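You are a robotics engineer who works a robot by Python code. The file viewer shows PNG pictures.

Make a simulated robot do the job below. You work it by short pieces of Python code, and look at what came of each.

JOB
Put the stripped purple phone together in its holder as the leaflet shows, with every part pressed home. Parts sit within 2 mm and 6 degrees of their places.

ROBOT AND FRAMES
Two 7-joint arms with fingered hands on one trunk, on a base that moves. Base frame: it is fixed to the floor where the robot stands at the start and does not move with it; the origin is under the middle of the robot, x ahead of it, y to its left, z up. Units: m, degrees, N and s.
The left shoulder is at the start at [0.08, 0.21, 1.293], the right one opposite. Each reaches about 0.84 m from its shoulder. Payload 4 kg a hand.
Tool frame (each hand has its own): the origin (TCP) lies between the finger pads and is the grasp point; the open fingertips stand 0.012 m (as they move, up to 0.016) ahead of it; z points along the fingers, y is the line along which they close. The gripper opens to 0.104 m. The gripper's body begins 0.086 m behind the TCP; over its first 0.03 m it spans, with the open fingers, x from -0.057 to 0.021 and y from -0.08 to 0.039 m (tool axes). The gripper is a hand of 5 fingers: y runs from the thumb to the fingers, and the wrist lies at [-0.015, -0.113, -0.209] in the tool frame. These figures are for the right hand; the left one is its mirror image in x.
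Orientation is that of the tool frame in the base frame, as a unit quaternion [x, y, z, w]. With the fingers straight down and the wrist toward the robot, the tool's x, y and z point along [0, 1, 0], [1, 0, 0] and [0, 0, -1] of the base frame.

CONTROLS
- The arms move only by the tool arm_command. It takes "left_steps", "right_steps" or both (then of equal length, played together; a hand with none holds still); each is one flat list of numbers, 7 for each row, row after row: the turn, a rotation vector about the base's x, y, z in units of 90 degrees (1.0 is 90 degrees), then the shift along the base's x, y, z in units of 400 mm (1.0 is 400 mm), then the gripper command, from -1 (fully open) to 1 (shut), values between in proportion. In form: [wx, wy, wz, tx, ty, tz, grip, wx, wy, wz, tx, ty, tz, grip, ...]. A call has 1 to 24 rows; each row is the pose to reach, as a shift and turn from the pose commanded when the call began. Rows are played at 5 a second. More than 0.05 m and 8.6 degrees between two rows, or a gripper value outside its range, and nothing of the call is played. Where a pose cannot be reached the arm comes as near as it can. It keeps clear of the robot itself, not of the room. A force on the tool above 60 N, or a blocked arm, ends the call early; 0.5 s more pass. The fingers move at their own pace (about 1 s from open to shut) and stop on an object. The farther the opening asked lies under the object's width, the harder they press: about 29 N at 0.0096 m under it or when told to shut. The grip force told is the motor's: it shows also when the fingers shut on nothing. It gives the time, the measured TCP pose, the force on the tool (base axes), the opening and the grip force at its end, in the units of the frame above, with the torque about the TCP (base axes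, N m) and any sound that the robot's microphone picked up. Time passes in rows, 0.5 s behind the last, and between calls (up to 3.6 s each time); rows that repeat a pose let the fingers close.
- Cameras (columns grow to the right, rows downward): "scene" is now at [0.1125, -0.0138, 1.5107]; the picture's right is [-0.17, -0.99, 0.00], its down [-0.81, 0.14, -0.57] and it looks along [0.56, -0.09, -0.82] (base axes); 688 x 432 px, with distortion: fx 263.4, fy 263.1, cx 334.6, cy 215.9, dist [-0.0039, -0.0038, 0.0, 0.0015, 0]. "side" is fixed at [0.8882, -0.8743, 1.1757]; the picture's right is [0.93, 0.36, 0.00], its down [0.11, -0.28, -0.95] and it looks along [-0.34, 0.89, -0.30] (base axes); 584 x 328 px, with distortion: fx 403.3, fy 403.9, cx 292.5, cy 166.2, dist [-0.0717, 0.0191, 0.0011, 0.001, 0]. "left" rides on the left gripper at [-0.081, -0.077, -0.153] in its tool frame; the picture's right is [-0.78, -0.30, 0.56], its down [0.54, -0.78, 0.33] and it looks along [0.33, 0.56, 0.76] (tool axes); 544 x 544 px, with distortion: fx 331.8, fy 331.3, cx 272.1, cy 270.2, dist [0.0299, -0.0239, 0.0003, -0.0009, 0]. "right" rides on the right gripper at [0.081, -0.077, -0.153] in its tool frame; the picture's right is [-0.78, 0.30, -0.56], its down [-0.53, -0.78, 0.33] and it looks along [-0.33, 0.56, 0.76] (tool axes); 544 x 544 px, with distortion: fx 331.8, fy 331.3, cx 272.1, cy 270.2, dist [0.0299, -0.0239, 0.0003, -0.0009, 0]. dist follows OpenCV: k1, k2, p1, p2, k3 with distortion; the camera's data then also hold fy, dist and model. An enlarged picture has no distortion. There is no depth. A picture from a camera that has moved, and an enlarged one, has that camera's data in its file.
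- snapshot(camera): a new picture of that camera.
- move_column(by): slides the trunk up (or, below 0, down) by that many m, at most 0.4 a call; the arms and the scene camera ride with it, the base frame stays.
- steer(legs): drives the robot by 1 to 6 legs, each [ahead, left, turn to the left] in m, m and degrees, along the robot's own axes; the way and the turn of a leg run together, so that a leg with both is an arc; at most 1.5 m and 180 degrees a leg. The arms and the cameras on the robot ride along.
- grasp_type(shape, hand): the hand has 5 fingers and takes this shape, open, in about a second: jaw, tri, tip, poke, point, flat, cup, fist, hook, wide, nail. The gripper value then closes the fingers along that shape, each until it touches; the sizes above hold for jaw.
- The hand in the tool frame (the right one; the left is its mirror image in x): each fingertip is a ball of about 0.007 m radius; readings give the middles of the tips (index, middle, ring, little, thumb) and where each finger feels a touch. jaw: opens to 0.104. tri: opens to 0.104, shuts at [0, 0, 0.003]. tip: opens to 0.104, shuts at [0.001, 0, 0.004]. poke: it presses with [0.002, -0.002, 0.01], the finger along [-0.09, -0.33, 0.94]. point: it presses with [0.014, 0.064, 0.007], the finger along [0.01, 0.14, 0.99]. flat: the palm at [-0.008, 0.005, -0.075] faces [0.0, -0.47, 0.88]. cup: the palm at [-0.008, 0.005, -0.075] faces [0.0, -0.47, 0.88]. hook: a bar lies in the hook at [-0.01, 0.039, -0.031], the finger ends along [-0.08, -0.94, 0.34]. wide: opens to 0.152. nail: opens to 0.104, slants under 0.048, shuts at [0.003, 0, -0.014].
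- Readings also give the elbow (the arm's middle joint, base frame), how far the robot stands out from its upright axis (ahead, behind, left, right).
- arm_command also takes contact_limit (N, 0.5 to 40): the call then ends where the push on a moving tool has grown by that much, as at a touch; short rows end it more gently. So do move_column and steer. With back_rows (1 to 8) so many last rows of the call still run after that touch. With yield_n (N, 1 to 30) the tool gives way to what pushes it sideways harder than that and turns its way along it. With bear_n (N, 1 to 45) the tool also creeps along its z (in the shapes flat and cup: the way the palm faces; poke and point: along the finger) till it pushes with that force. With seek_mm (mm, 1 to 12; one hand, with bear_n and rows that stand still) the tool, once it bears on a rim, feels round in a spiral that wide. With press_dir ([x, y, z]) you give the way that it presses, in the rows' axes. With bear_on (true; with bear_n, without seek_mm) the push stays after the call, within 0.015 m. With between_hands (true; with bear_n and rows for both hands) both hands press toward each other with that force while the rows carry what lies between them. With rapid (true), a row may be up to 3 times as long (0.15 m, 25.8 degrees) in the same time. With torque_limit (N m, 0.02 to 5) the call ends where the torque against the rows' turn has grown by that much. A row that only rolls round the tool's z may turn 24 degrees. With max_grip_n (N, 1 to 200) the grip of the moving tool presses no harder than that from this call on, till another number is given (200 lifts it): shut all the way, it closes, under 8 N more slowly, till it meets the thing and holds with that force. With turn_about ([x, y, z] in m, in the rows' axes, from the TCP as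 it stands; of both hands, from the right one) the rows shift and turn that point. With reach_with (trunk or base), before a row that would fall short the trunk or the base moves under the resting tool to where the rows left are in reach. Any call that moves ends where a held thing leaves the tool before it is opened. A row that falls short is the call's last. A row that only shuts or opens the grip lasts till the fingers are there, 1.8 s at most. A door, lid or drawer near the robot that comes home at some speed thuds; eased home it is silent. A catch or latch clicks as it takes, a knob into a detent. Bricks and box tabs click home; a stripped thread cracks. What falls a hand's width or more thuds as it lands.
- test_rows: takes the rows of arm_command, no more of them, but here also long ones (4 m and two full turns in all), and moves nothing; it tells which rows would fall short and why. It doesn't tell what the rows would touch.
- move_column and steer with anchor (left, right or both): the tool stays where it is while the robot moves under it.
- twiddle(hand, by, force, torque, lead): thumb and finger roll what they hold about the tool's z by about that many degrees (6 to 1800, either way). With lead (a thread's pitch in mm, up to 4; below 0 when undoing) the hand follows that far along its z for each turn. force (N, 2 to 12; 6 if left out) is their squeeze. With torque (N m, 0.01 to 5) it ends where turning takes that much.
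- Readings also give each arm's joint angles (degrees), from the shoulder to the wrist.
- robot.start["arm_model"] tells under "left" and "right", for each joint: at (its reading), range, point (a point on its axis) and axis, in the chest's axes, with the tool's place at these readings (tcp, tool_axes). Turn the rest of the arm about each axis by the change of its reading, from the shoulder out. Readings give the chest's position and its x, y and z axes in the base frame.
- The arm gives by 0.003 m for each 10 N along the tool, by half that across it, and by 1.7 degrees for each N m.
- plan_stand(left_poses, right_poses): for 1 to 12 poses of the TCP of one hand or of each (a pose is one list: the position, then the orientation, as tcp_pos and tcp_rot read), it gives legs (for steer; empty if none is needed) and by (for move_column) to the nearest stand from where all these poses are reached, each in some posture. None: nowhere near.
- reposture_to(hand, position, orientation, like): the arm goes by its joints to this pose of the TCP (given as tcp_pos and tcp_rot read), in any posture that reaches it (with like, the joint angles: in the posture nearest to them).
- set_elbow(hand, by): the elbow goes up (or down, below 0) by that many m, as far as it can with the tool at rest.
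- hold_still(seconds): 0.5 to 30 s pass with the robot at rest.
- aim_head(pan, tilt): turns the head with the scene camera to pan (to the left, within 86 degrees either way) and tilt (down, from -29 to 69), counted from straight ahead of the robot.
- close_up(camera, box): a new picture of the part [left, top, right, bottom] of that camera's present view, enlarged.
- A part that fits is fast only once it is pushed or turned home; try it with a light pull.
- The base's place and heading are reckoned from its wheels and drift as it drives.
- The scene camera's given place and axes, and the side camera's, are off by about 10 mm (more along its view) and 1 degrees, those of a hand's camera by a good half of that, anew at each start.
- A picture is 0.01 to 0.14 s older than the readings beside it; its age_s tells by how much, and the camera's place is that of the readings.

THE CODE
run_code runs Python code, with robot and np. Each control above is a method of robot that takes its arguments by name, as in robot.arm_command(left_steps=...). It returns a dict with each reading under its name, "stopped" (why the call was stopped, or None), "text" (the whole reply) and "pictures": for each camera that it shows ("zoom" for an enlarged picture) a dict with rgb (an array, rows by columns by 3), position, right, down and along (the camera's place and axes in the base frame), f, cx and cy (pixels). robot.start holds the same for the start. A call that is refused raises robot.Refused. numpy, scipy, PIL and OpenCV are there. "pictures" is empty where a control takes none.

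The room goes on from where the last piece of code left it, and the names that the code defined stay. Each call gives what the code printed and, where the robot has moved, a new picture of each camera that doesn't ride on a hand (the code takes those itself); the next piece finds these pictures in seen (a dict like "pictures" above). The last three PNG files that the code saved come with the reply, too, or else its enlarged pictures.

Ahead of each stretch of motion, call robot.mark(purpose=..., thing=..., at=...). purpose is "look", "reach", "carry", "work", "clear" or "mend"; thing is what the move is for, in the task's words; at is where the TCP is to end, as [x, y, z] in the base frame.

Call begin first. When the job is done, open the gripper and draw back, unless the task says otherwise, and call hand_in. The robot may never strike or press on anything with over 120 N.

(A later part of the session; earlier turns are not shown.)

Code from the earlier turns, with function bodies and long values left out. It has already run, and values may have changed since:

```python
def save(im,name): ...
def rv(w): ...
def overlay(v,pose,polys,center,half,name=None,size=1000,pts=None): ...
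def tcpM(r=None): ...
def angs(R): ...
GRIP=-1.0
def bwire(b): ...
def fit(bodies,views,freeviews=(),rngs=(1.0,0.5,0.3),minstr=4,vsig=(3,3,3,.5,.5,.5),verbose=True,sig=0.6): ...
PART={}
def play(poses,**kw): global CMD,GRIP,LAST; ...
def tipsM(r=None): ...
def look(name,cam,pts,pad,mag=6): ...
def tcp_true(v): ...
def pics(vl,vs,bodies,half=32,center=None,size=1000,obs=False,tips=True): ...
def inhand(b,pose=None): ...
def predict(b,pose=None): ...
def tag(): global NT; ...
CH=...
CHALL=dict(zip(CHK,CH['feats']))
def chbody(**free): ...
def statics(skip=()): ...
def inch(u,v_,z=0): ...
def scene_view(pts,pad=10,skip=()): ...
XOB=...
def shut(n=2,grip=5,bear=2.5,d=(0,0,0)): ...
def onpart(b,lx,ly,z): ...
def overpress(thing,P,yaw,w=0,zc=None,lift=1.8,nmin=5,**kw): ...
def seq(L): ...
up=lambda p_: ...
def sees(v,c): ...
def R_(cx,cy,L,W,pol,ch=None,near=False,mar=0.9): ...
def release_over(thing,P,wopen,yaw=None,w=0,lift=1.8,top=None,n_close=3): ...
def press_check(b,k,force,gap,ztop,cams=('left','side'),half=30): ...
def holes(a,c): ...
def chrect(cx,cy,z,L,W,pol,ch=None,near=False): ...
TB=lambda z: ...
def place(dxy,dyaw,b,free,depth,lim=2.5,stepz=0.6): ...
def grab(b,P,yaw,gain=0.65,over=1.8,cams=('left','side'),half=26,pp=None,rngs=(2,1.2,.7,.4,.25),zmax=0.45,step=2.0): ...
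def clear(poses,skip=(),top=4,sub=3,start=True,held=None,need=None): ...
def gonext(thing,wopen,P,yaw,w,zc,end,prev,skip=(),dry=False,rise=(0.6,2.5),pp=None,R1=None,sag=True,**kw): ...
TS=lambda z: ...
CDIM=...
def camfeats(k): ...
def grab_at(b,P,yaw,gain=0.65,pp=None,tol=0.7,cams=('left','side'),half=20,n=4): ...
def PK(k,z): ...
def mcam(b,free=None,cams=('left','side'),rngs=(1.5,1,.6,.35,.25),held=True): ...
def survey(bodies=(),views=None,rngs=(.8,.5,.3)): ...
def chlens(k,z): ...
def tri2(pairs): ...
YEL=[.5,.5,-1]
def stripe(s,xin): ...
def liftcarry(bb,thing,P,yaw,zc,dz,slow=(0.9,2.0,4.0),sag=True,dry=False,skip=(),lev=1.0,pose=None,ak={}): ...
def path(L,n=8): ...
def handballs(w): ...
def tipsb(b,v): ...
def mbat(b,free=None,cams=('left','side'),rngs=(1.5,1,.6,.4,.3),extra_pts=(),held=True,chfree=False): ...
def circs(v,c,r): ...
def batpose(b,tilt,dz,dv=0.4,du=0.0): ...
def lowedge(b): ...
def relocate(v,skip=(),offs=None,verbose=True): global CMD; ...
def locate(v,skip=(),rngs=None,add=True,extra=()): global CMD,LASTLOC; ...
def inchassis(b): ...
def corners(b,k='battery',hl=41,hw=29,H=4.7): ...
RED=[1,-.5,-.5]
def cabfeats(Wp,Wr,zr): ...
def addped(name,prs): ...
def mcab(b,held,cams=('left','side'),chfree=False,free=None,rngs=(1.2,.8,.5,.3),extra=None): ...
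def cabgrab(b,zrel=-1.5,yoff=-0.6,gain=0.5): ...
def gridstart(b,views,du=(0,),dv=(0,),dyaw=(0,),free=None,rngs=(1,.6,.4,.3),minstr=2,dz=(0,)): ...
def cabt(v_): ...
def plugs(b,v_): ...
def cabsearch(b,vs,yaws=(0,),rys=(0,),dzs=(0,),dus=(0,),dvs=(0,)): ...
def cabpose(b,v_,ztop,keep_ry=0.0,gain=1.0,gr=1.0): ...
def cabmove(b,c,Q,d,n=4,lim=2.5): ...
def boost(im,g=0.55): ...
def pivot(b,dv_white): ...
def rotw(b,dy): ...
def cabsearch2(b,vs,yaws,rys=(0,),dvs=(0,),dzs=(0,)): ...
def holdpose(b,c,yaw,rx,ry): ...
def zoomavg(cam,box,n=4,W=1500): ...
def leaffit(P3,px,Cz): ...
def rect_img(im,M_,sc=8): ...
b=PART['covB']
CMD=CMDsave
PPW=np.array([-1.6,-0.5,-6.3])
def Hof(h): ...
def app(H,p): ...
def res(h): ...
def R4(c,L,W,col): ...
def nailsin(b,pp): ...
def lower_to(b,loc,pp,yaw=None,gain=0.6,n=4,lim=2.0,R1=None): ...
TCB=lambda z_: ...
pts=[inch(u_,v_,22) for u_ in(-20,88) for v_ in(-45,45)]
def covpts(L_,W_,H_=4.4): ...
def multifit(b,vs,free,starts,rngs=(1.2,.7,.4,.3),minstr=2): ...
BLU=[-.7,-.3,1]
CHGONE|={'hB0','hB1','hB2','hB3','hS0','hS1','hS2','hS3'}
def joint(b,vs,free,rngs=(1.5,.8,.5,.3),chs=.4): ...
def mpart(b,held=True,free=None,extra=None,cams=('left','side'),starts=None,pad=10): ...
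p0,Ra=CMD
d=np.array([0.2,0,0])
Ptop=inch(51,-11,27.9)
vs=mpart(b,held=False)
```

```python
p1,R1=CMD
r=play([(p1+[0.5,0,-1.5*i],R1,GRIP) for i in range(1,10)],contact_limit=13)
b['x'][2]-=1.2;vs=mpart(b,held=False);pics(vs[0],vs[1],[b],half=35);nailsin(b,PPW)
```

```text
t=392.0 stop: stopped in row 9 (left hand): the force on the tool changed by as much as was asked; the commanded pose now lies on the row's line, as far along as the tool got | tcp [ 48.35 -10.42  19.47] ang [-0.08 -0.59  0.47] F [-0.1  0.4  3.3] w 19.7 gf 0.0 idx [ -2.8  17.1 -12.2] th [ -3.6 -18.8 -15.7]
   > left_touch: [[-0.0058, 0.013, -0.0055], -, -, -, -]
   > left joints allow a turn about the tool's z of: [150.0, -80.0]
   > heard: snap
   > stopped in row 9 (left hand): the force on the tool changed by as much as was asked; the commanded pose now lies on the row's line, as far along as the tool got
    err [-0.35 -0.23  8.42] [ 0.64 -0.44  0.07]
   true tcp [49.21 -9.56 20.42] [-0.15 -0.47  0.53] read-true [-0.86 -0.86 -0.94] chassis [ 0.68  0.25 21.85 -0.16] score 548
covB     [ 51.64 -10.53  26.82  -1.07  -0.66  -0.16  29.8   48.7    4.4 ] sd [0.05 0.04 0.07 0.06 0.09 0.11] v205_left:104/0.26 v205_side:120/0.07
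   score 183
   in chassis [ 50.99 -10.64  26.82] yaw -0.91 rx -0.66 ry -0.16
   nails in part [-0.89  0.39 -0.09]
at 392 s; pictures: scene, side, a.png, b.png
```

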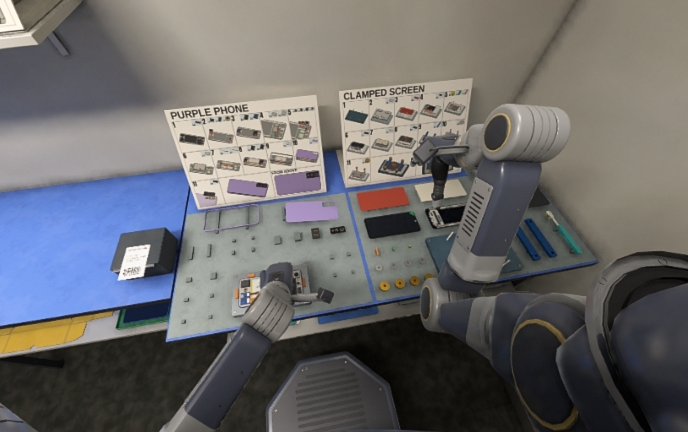

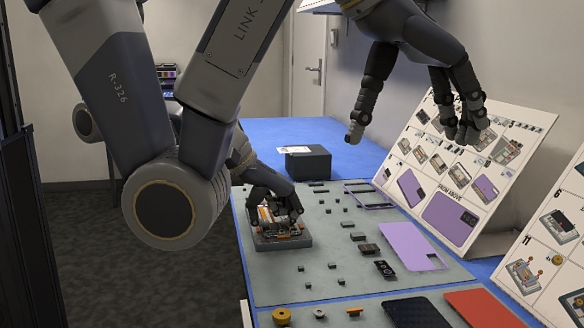

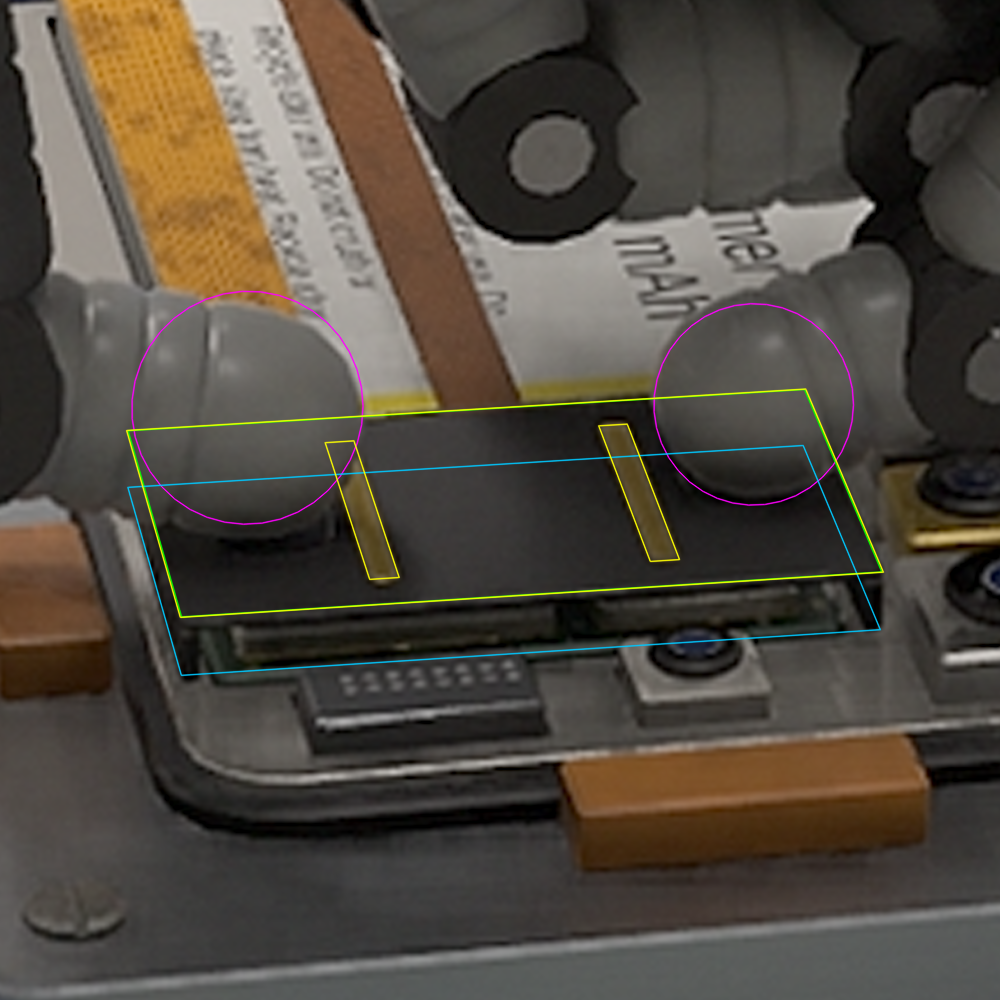

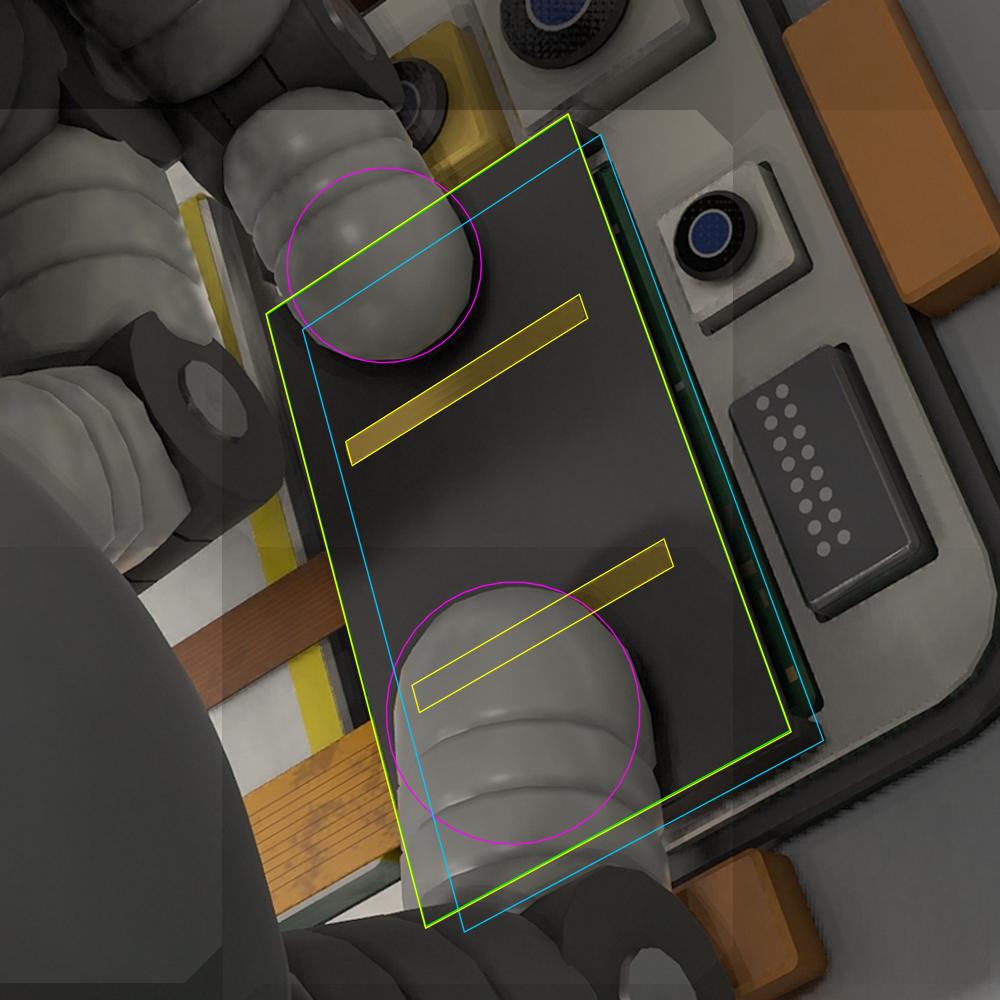

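```python
COVB=b;XOB['covBP']=(*inch(51,-11)[:2],0,30,49,0,26.8)
b=PART['covS'];b['feats']=b['feats'][:2]+[('rect',dict(c=np.zeros(3),L=23.9,W=34.9,pol=0,sides='lt',mar=1.5,step=1.5))]
PPW=np.array([-2.0,-0.5,-6.3]);PG=onpart(b,0,0,b['x'][2])
gonext('small black cover',20,PG+[0,0,4.0],0,34,zc=32,end=PG-[0,0,1.8],prev='big black cover',pp=PPW,rise=(2.5,),dn=0.55,b=0.85,gs=(.1,.7))
pts=[np.array(p_,float) for p_ in ([14,137,6],[32,163,6],[165,0,6],[230,75,7],[230,10,7],[70,40,22],[88,-40,20],[44,262,8])]
vs=mbat(b,free=dict(u=1,v=1,z=.3,yaw=1),held=False,extra_pts=pts,rngs=(1,.6,.4,.3));nailsin(b,PPW)
pics(vs[0],vs[1],[b],half=40)
box=[inch(u_,v_,22) for u_ in(-85,85) for v_ in(-42,42)];vsd=look(tag()+'_side','side',box,6)
COVB['free']=dict(v=.5,z=.7,yaw=1,rx=1,ry=1);fit([COVB],[vsd],rngs=(.8,.5,.3),minstr=2);inchassis(COVB)
overlay(vsd,vsd['pose'],bwire(COVB),COVB['x'][:3],45,'c.png');None
```

```text
clear: covS 5.8(idx@8.0), covBP 9.2(idx@0.0), cam2L 10.0(idx@0.3), cam1L 11.1(idx@0.7), cam2P 11.3(idx@0.0)  n=9
t=395.0 stop: None | tcp [134.78 150.14   8.34] ang [-0.13  0.2  -0.74] F [-0.5  0.1 -0.2] w 32.9 gf 0.1 idx [ -2.1  24.1 -13.5] th [ -1.7 -24.4 -15.4]
   > left joints allow a turn about the tool's z of: [120.0, -80.0]
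    err [-1.15 -0.39 -0.75] [-0.73  0.2  -0.13]
   true tcp [136.11 150.71   8.57] [ 0.16  0.52 -0.69]  read-true [-1.33 -0.57 -0.23] [-0.29 -0.33 -0.04] score 89/121
covS     [138.82 150.27  11.23   0.04   0.     0.    23.8   34.7    4.4 ] sd [0.04 0.04 0.07 0.07] v206_left:124/0.33 v206_side:99/0.26
   tips in part: idx [-0.5 24.7 10.5] mid [-11.5  -2.9  44.6] th [ -0.8 -23.8  13. ]
   nails in part [-0.65  0.02  3.63]
covB     [ 51.64 -10.55  26.85  -0.63   0.03   0.15  29.8   48.7    4.4 ] sd [0.03 0.06 0.18 0.15 0.26] v207_side:181/0.11
   in chassis [ 50.99 -10.65  26.85] yaw -0.47 rx 0.03 ry 0.15
at 395 s; pictures: scene, side, a.png, b.png, c.png
```

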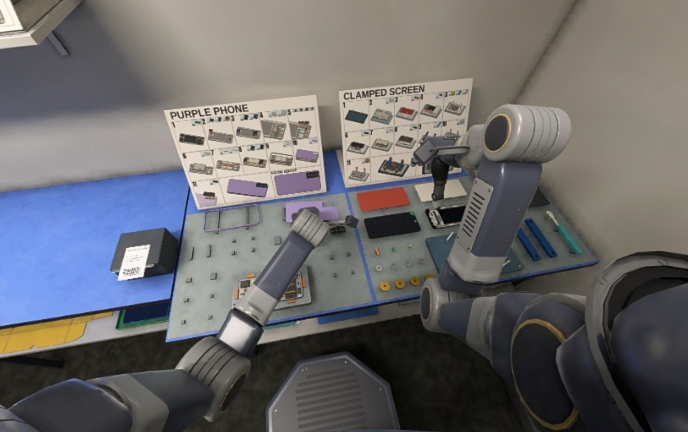

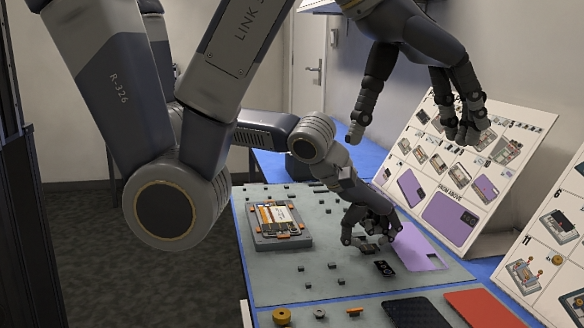

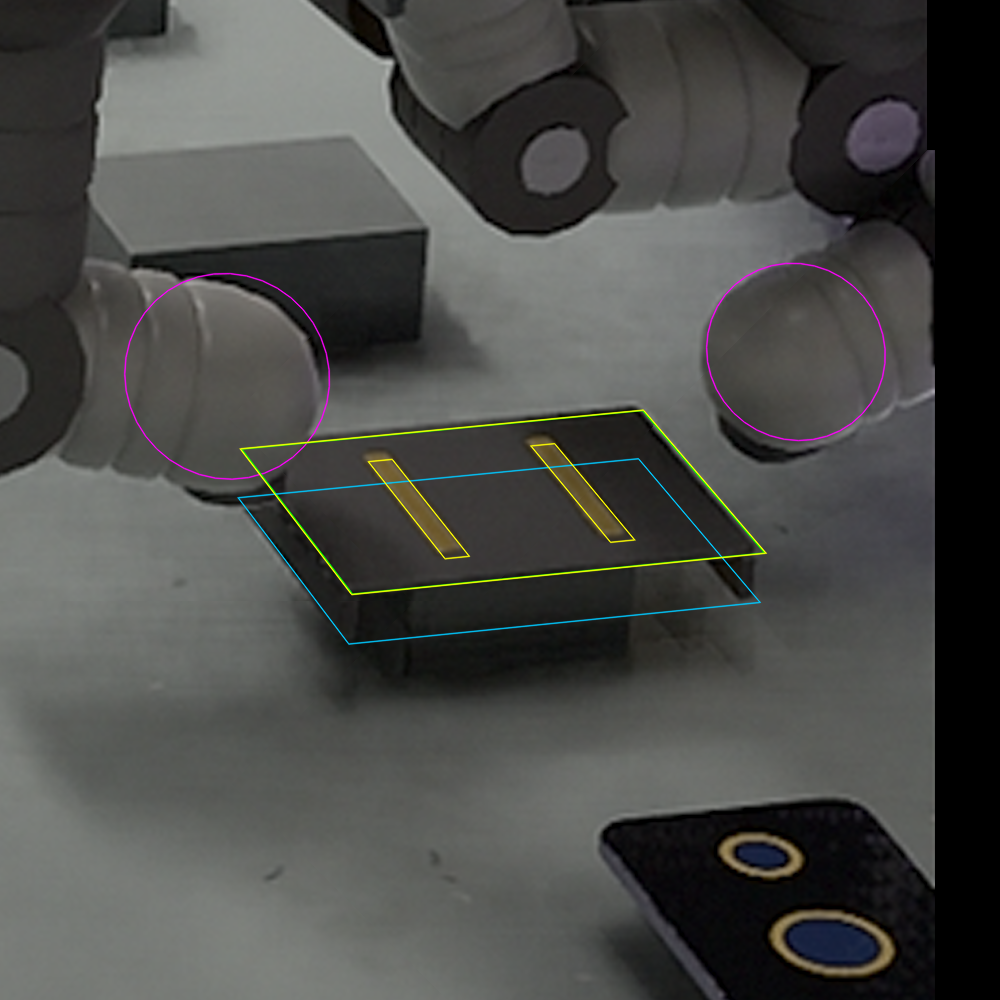

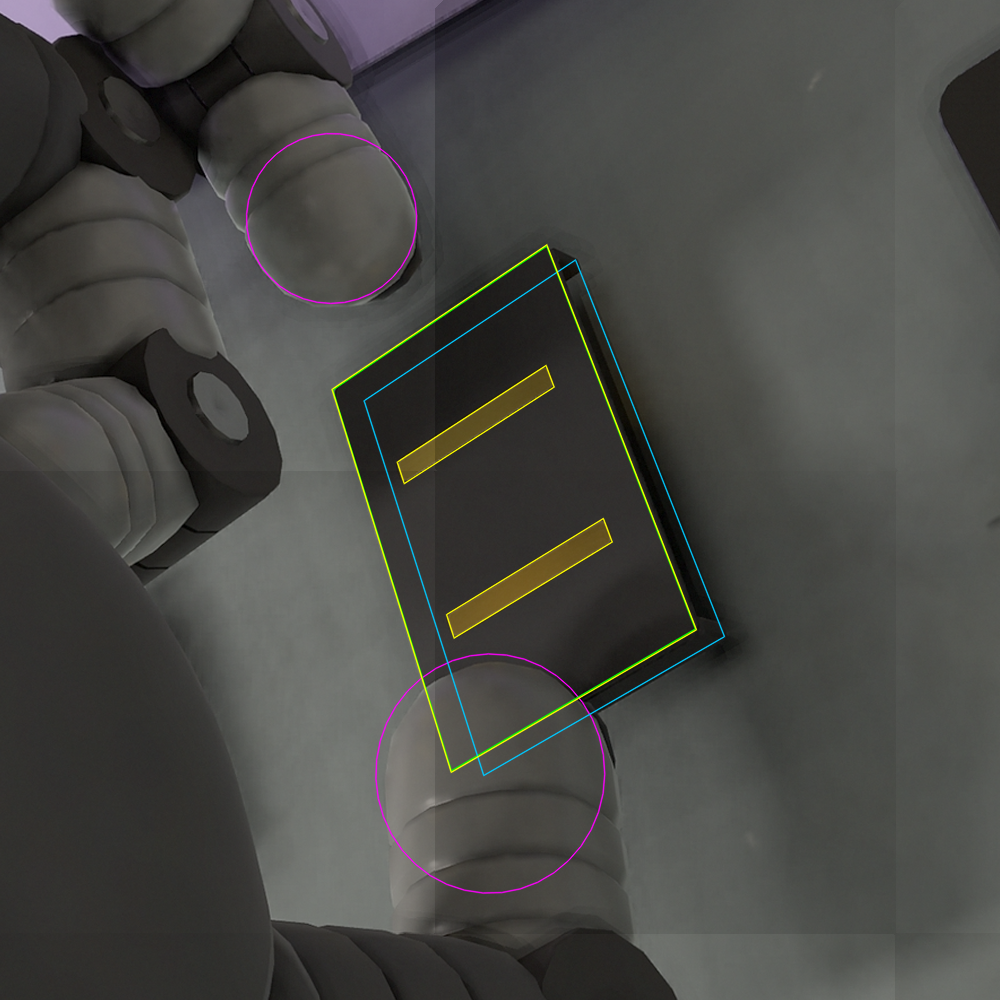

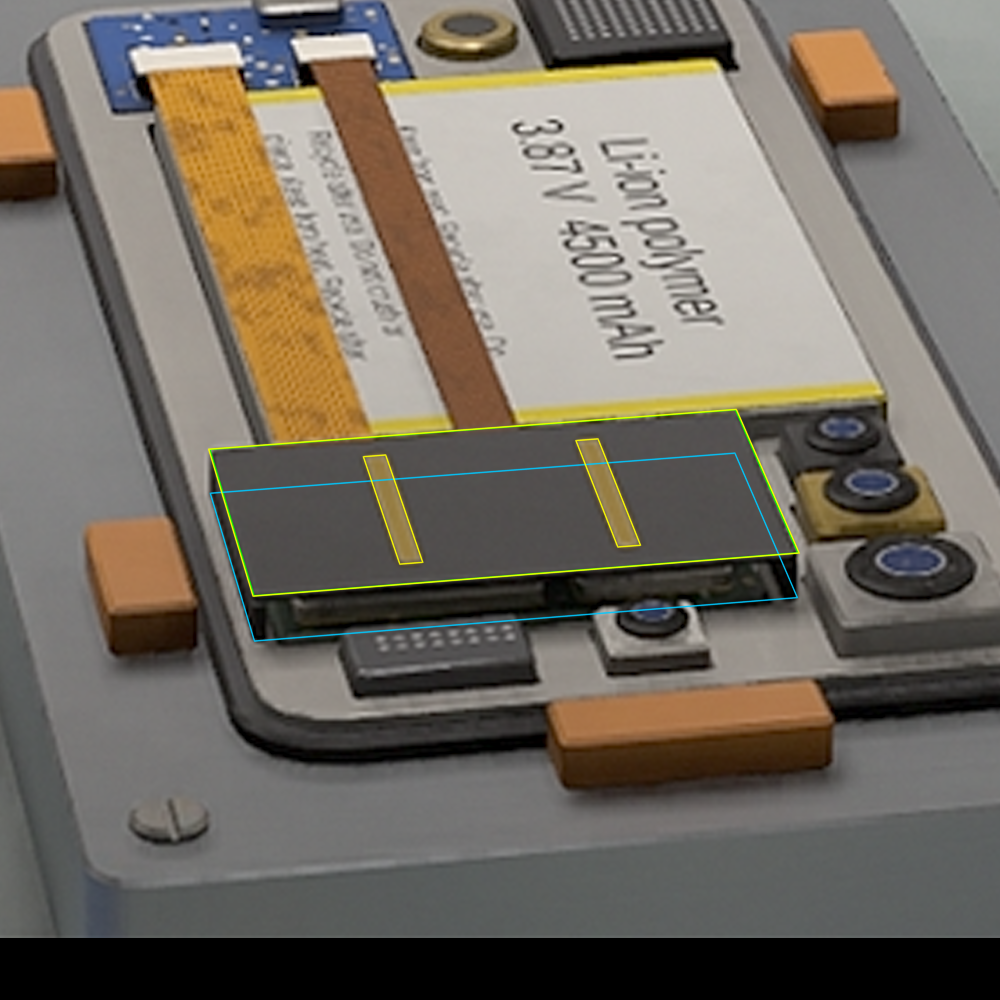

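```python
vz=look(tag()+'_side','side',[inch(66,-36,24),inch(66,14,24),inch(36,-36,24)],6)
im1=overlay(vz,vz['pose'],[],inch(64,-33,24),9,size=700);im2=overlay(vz,vz['pose'],[],inch(66,11,24),9,size=700)
save(np.hstack([im1,im2]),'a.png')
def lines_z(u_,v0,v1,zs): return [(np.array([inch(u_,v0,z_),inch(u_,v1,z_)]),(255,255,0)) for z_ in zs]
im1=overlay(vz,vz['pose'],lines_z(66,-36.5,-33,(21.85,26.85)),inch(64,-33,24),9,size=700);im2=overlay(vz,vz['pose'],lines_z(66,11,14.5,(21.85,26.85)),inch(66,11,24),9,size=700)
save(np.hstack([im1,im2]),'b.png')
```

```text
at 395 s; pictures: a.png, b.png
```

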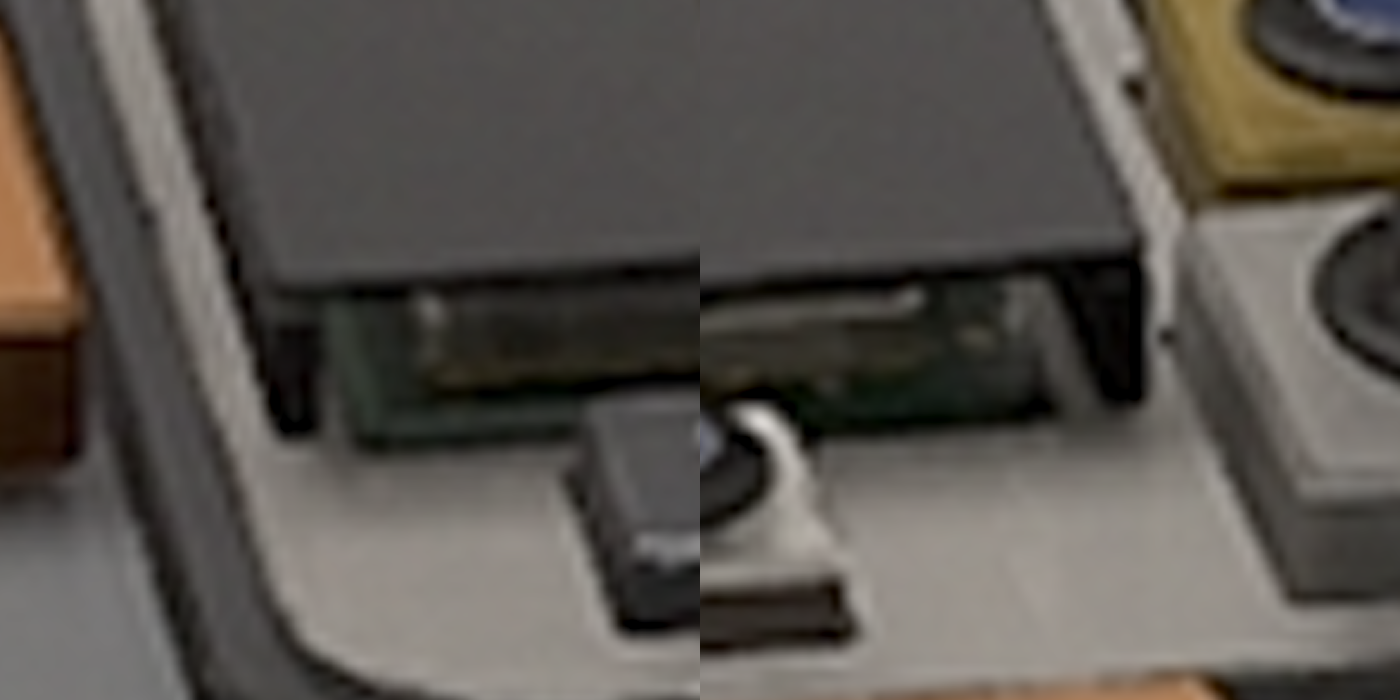

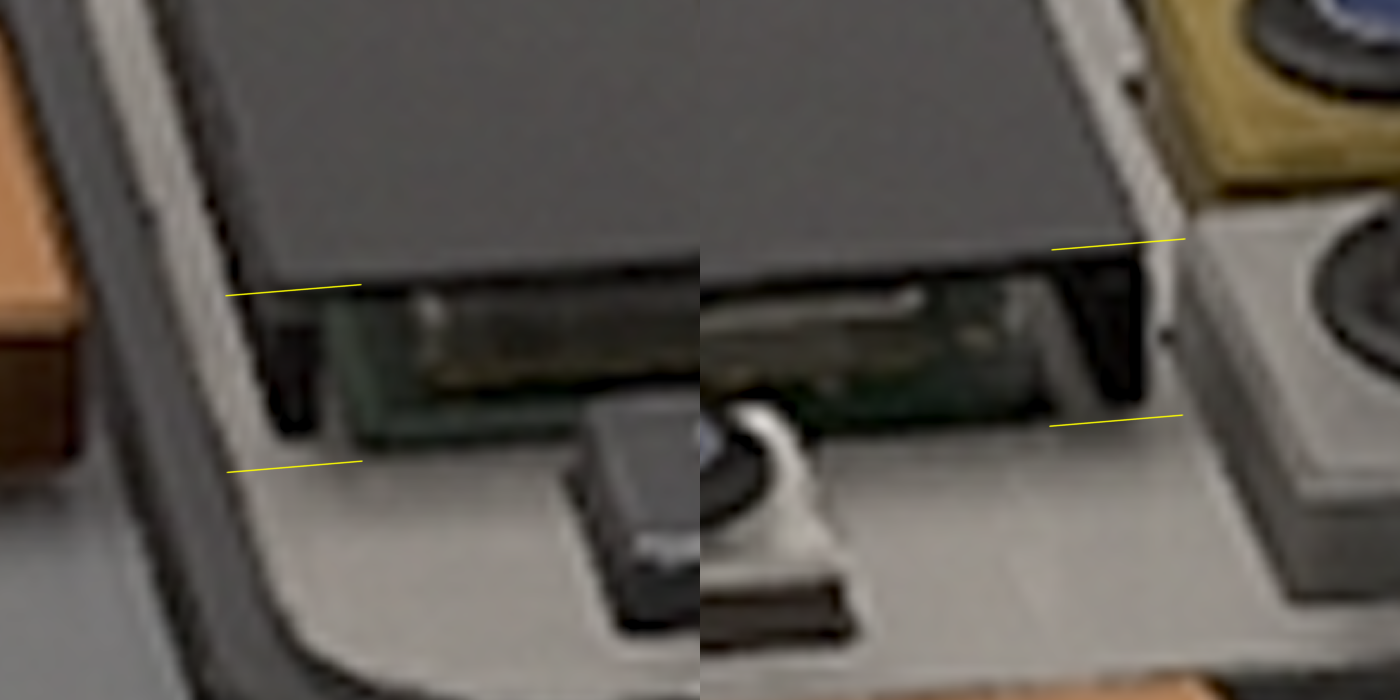

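```python
lower_to(b,[-0.3,-0.2,-1.8],PPW)
vs=mbat(b,free=dict(u=1,v=1,z=.3,yaw=1),held=False,extra_pts=pts,rngs=(1,.6,.4,.3));q=nailsin(b,PPW)
if -2.8<q[2]<-0.3 and abs(q[1])<2:
    shut(bear=None,d=(0,0,-(q[2]+1.8) if q[2]>-1.3 else 0))
    vs=mbat(b,free=dict(u=1,v=1.5,z=.3,yaw=2,rx=1),held=False,extra_pts=pts,rngs=(1.8,1,.6,.4,.3));q=nailsin(b,PPW);inhand(b)
pics(vs[0],vs[1],[b],half=40)
```

```text
cmd [ 0.23 -0.1  -5.44]
t=396.0 stop: None | tcp [135.17 148.92   3.94] ang [ 0.03  0.01 -0.11] F [0.1 1.  0.7] w 32.9 gf 0.0 idx [ -2.1  24.1 -13.5] th [ -1.7 -24.4 -15.4]
   > left joints allow a turn about the tool's z of: [120.0, -80.0]
    err [-1.18 -1.68  0.81] [ 0.09 -0.15 -0.05]
   true tcp [136.18 150.16   3.67] [ 0.2   0.29 -0.02]  read-true [-1.02 -1.24  0.27] [-0.17 -0.28 -0.1 ] score 93/127
covS     [138.8  150.27  11.6    0.13   0.     0.    23.8   34.7    4.4 ] sd [0.04 0.03 0.06 0.06] v209_left:124/0.39 v209_side:101/0.81
   tips in part: idx [-0.5 24.   5.6] mid [-11.6  -4.   39.2] th [ -0.8 -24.5   7.5]
   nails in part [-0.59 -0.6  -1.64]
t=397.3 stop: None | tcp [135.11 148.84   4.24] ang [-0.07  0.01 -0.11] F [-0.  -0.6  1.1] w 29.0 gf 4.8 idx [ -2.3  22.  -12.6] th [ -2.3 -24.5 -15.4]
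   > left_mean force: [-0.04, 0.29, 0.5]
   > left_touch: [[-0.0007, 0.0177, -0.0086], -, -, -, [0.001, -0.0185, -0.0072]]
   > left joints allow a turn about the tool's z of: [120.0, -80.0]
    err [-1.07 -1.33  0.57] [-0.1  -0.28 -0.27]
   true tcp [136.19 150.07   3.83] [ 0.19  0.32 -0.09]  read-true [-1.08 -1.24  0.41] [-0.26 -0.31 -0.02] score 93/129
covS     [138.93 150.21  11.52  -0.51  -0.29   0.    23.8   34.7    4.4 ] sd [0.06 0.05 0.09 0.07 0.1 ] v210_left:120/0.29 v210_side:97/0.62
   tips in part: idx [-0.6 21.9  5. ] mid [-11.6  -3.9  46.6] th [ -0.1 -24.6   7.6]
   nails in part [-0.7  -0.62 -1.4 ]
   in hand [-2.7   0.12 -7.7 ]
at 397 s; pictures: scene, side, a.png, b.png
```

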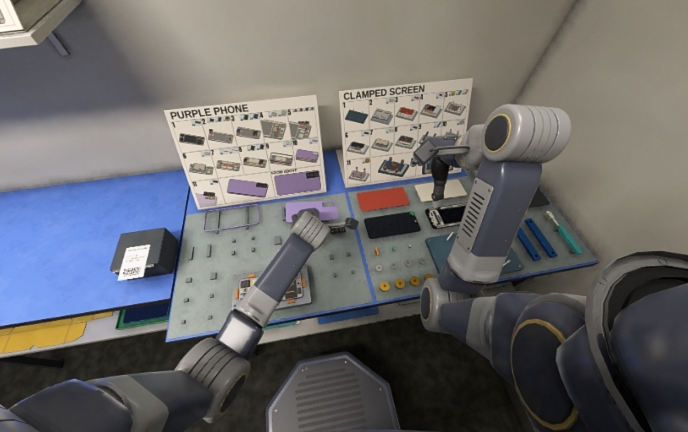

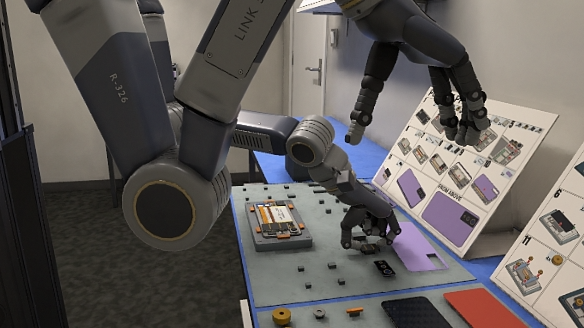

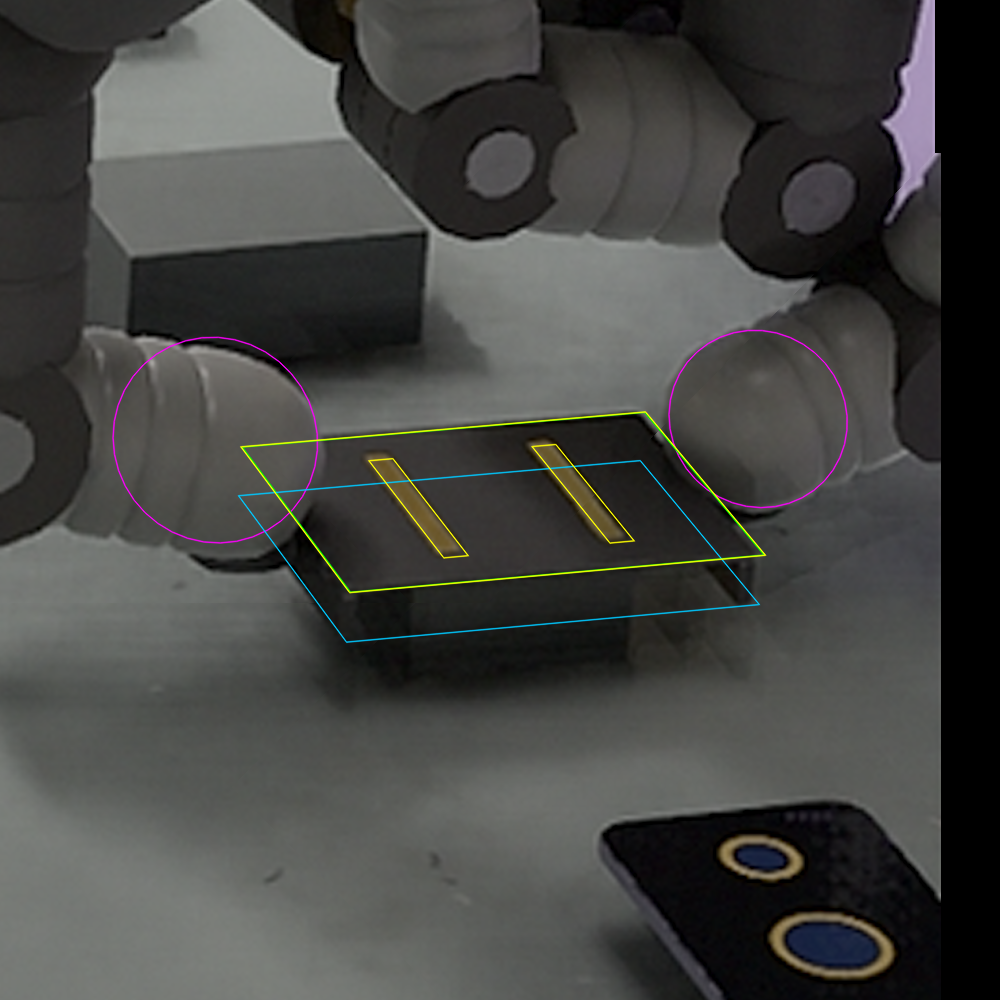

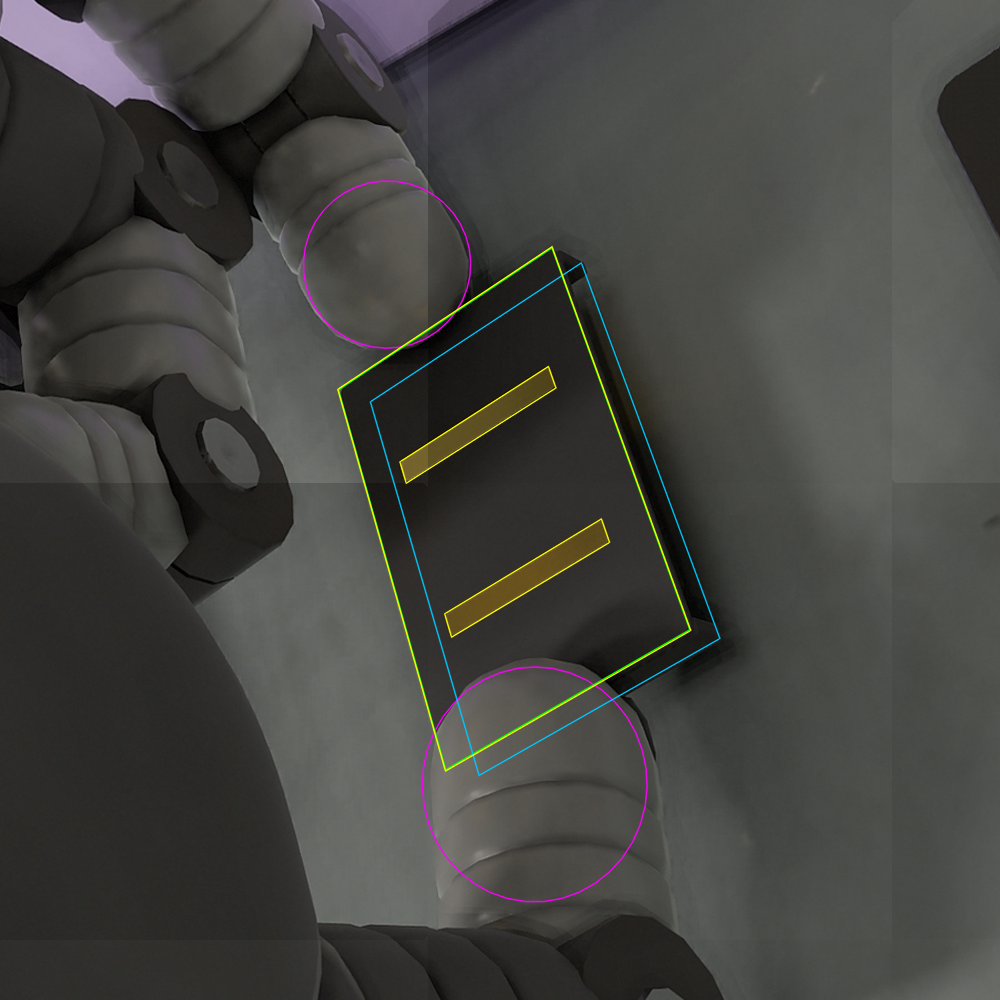

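```python
vGL=look(tag()+'_left','left',[[180,135,10],[235,135,10],[180,165,10],[235,165,10],[55,195,10],[55,285,10],[225,190,10],[225,270,10]],8);vGL['pose']=vs[0]['pose']
b['gone']=True;b['wgrip']=29;b['pts']=covpts(24,35)
XOB['restCS']=(138,150,0,14,21,0,10.7)
# the big cover's stripes are landmarks now
for s_,k in((-1,'cbS0'),(1,'cbS1')): CHALL[k]=('rect',dict(c=np.array([51,-11+s_*9.8,5.0]),L=22.,W=2.05,pol=1,ch=YEL,mar=0.5,step=0.9))
CHGONE|={'cbS0','cbS1'}
TCS=lambda z_: inch(-65,-16.5,z_)
pose=holdpose(b,TCS(33.0),CH['x'][3],0,0)
pts=[inch(u_,v_,22) for u_ in(-88,88) for v_ in(-45,45)]
liftcarry(b,'small black cover',None,0,zc=33,dz=5,slow=(1.2,3,6),sag=False,pose=pose,skip=['restCS'],ak=dict(a=0.08,b=0.9,up=0.3,dn=0.78,nmin=10))
vs=mpart(b);pics(vs[0],vs[1],[b],half=35)
```

```text
to [-67.1  -16.19  25.32] [0.5 0.3 0.2]
  clear: cabOP 4.0(part@12.0), motorP 4.6(part@12.0), batP 4.9(part@12.0), usb 5.3(part@12.0), cabBP 6.1(part@12.0), subP 6.3(part@12.0)  n=13
t=401.0 stop: None | tcp [-68.59 -18.01  24.79] ang [ 0.38 -0.19 -0.01] F [ 0.2 -0.5 -0.3] w 28.9 gf 5.7 idx [ -2.3  22.  -12.6] th [ -2.  -23.5 -14.9]
   > left_touch: [[0.0015, 0.0173, -0.0076], -, -, -, [0.0007, -0.018, -0.0067]]
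   > left joints allow a turn about the tool's z of: [110.0, -90.0]
    err [-1.49 -1.81 -0.52] [-0.2  -0.51 -0.15]
   true tcp [-67.48 -17.91  25.69] [ 0.43  0.09 -0.04] read-true [-1.11 -0.09 -0.89] chassis [ 0.72  0.22 21.85 -0.03] score 1131
covS     [-64.59 -17.49  32.74   0.26  -1.28   5.21  23.8   34.7    4.4 ] sd [0.04 0.03 0.06 0.08 0.09 0.15] v212_left:121/0.21 v212_side:121/0.20
   score 181
   in hand [-2.89  0.4  -7.06]
   in chassis [-65.3  -17.74  32.74] yaw 0.29 rx -1.28 ry 5.21
at 401 s; pictures: scene, side, a.png, b.png
```

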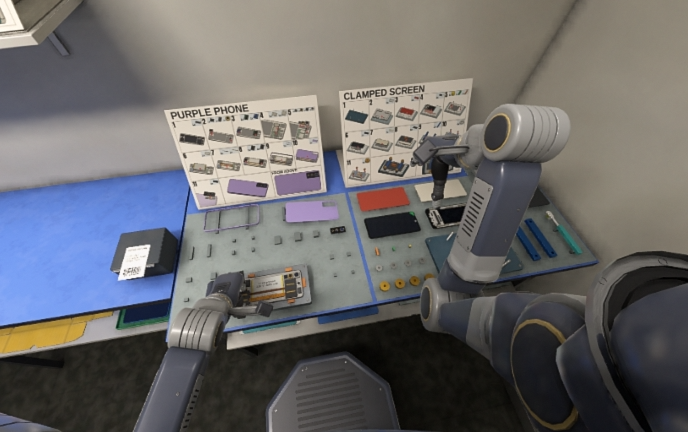

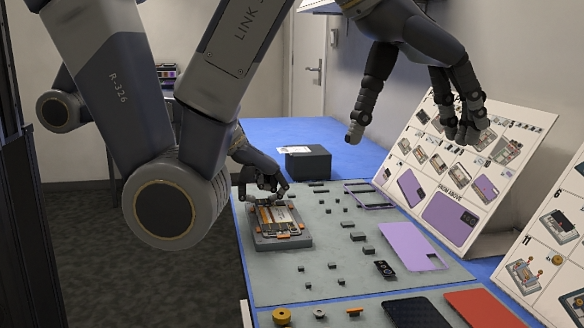

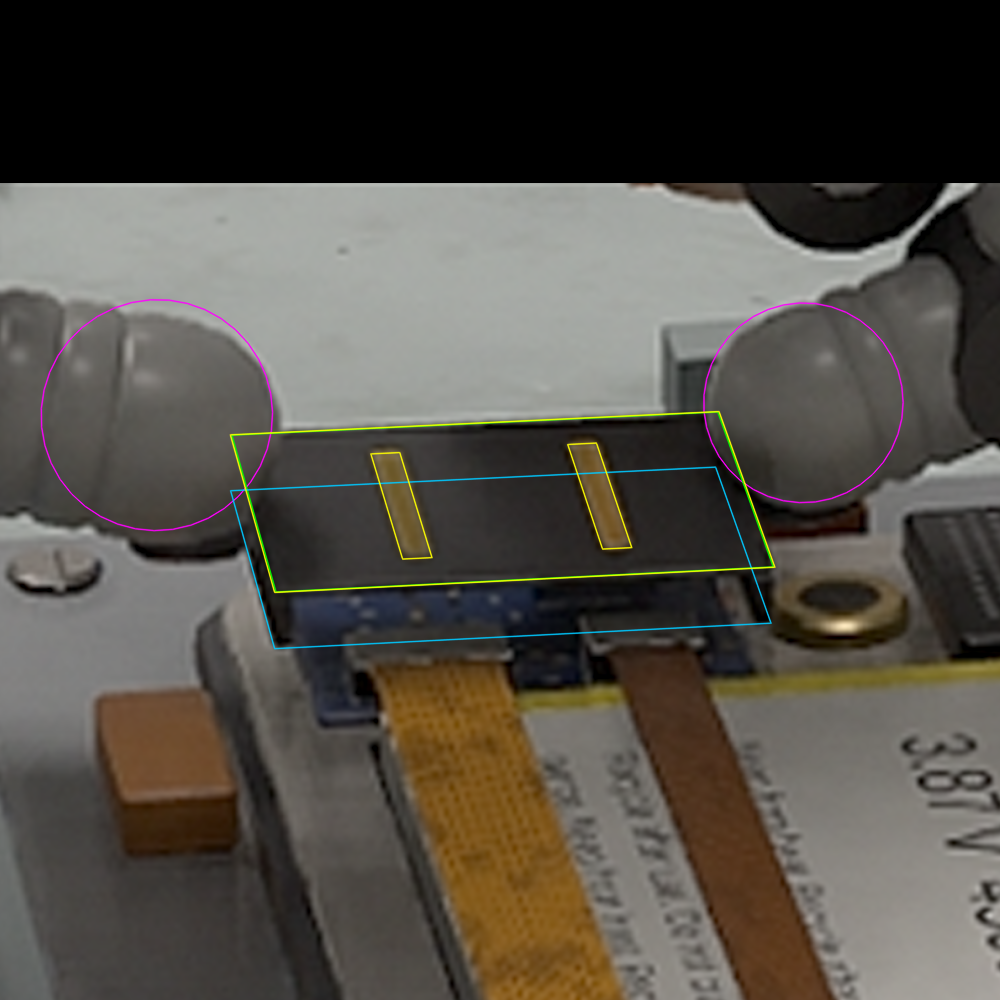

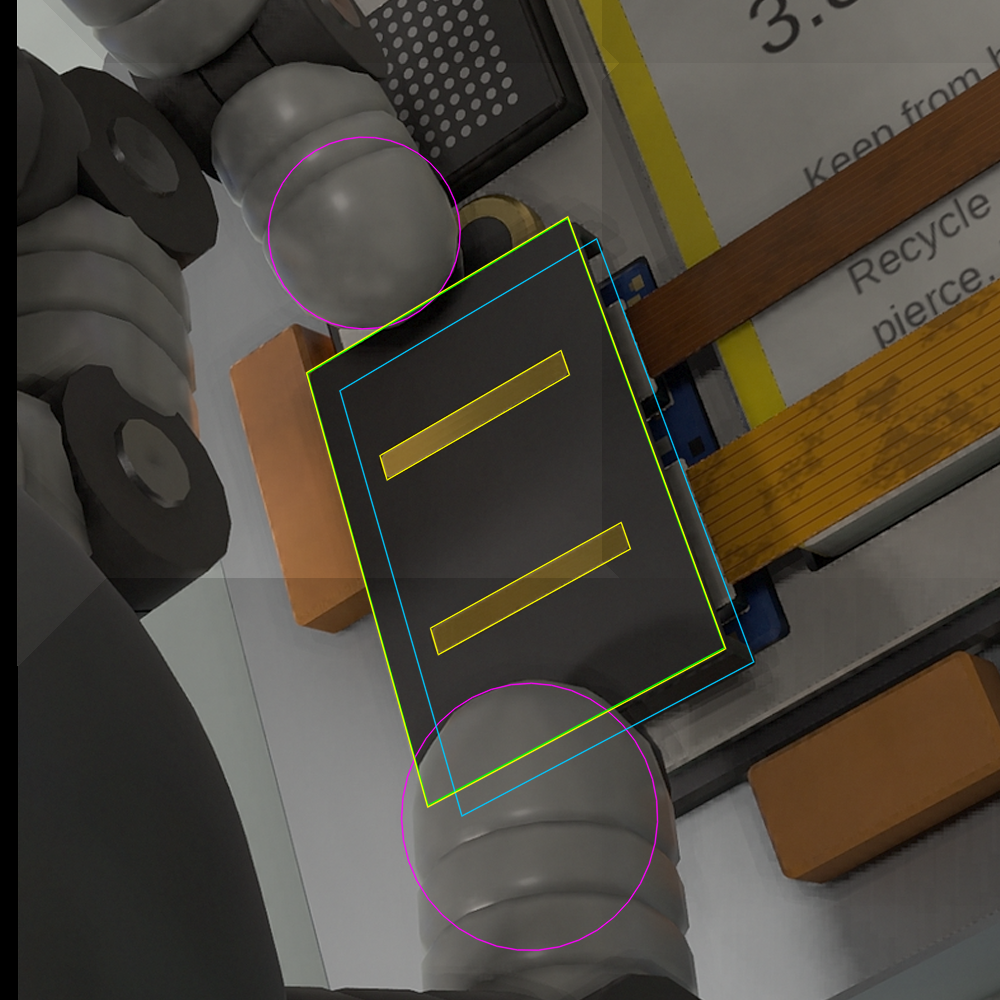

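```python
c=np.array(b['x'][:3])
cabmove(b,c,rv([0.6,-3.5,-0.15]),np.array([0.25,0.9,-2.7]),n=4)
vs=mpart(b);pics(vs[0],vs[1],[b],half=35)
```

```text
cmd [ 0.25  0.9  -2.7 ] [ 0.6  -3.5  -0.15]
t=402.1 stop: None | tcp [-68.03 -15.73  20.8 ] ang [ 0.26 -3.66  0.8 ] F [ 0.7 -0.2 -0.5] w 28.6 gf 4.4 idx [ -2.3  22.  -12.6] th [ -1.7 -23.1 -14.1]
   > left_touch: [[0.0019, 0.0176, -0.0084], -, -, -, [0.002, -0.0181, -0.0074]]
   > left joints allow a turn about the tool's z of: [110.0, -100.0]
    err [-1.23  1.2  -2.02] [ 0.26 -0.25  0.01]
   true tcp [-67.47 -16.09  21.72] [ 0.27 -3.67  0.75] read-true [-0.56  0.36 -0.92] chassis [ 0.28  0.29 21.85 -0.12] score 1112
covS     [-65.27 -16.25  29.15  -1.45   0.19   1.45  23.8   34.7    4.4 ] sd [0.03 0.03 0.06 0.08 0.1  0.15] v213_left:119/0.20 v213_side:120/0.05
   score 200
   in hand [-2.67 -0.08 -7.27]
   in chassis [-65.52 -16.67  29.15] yaw -1.33 rx 0.19 ry 1.45
at 402 s; pictures: scene, side, a.png, b.png
```

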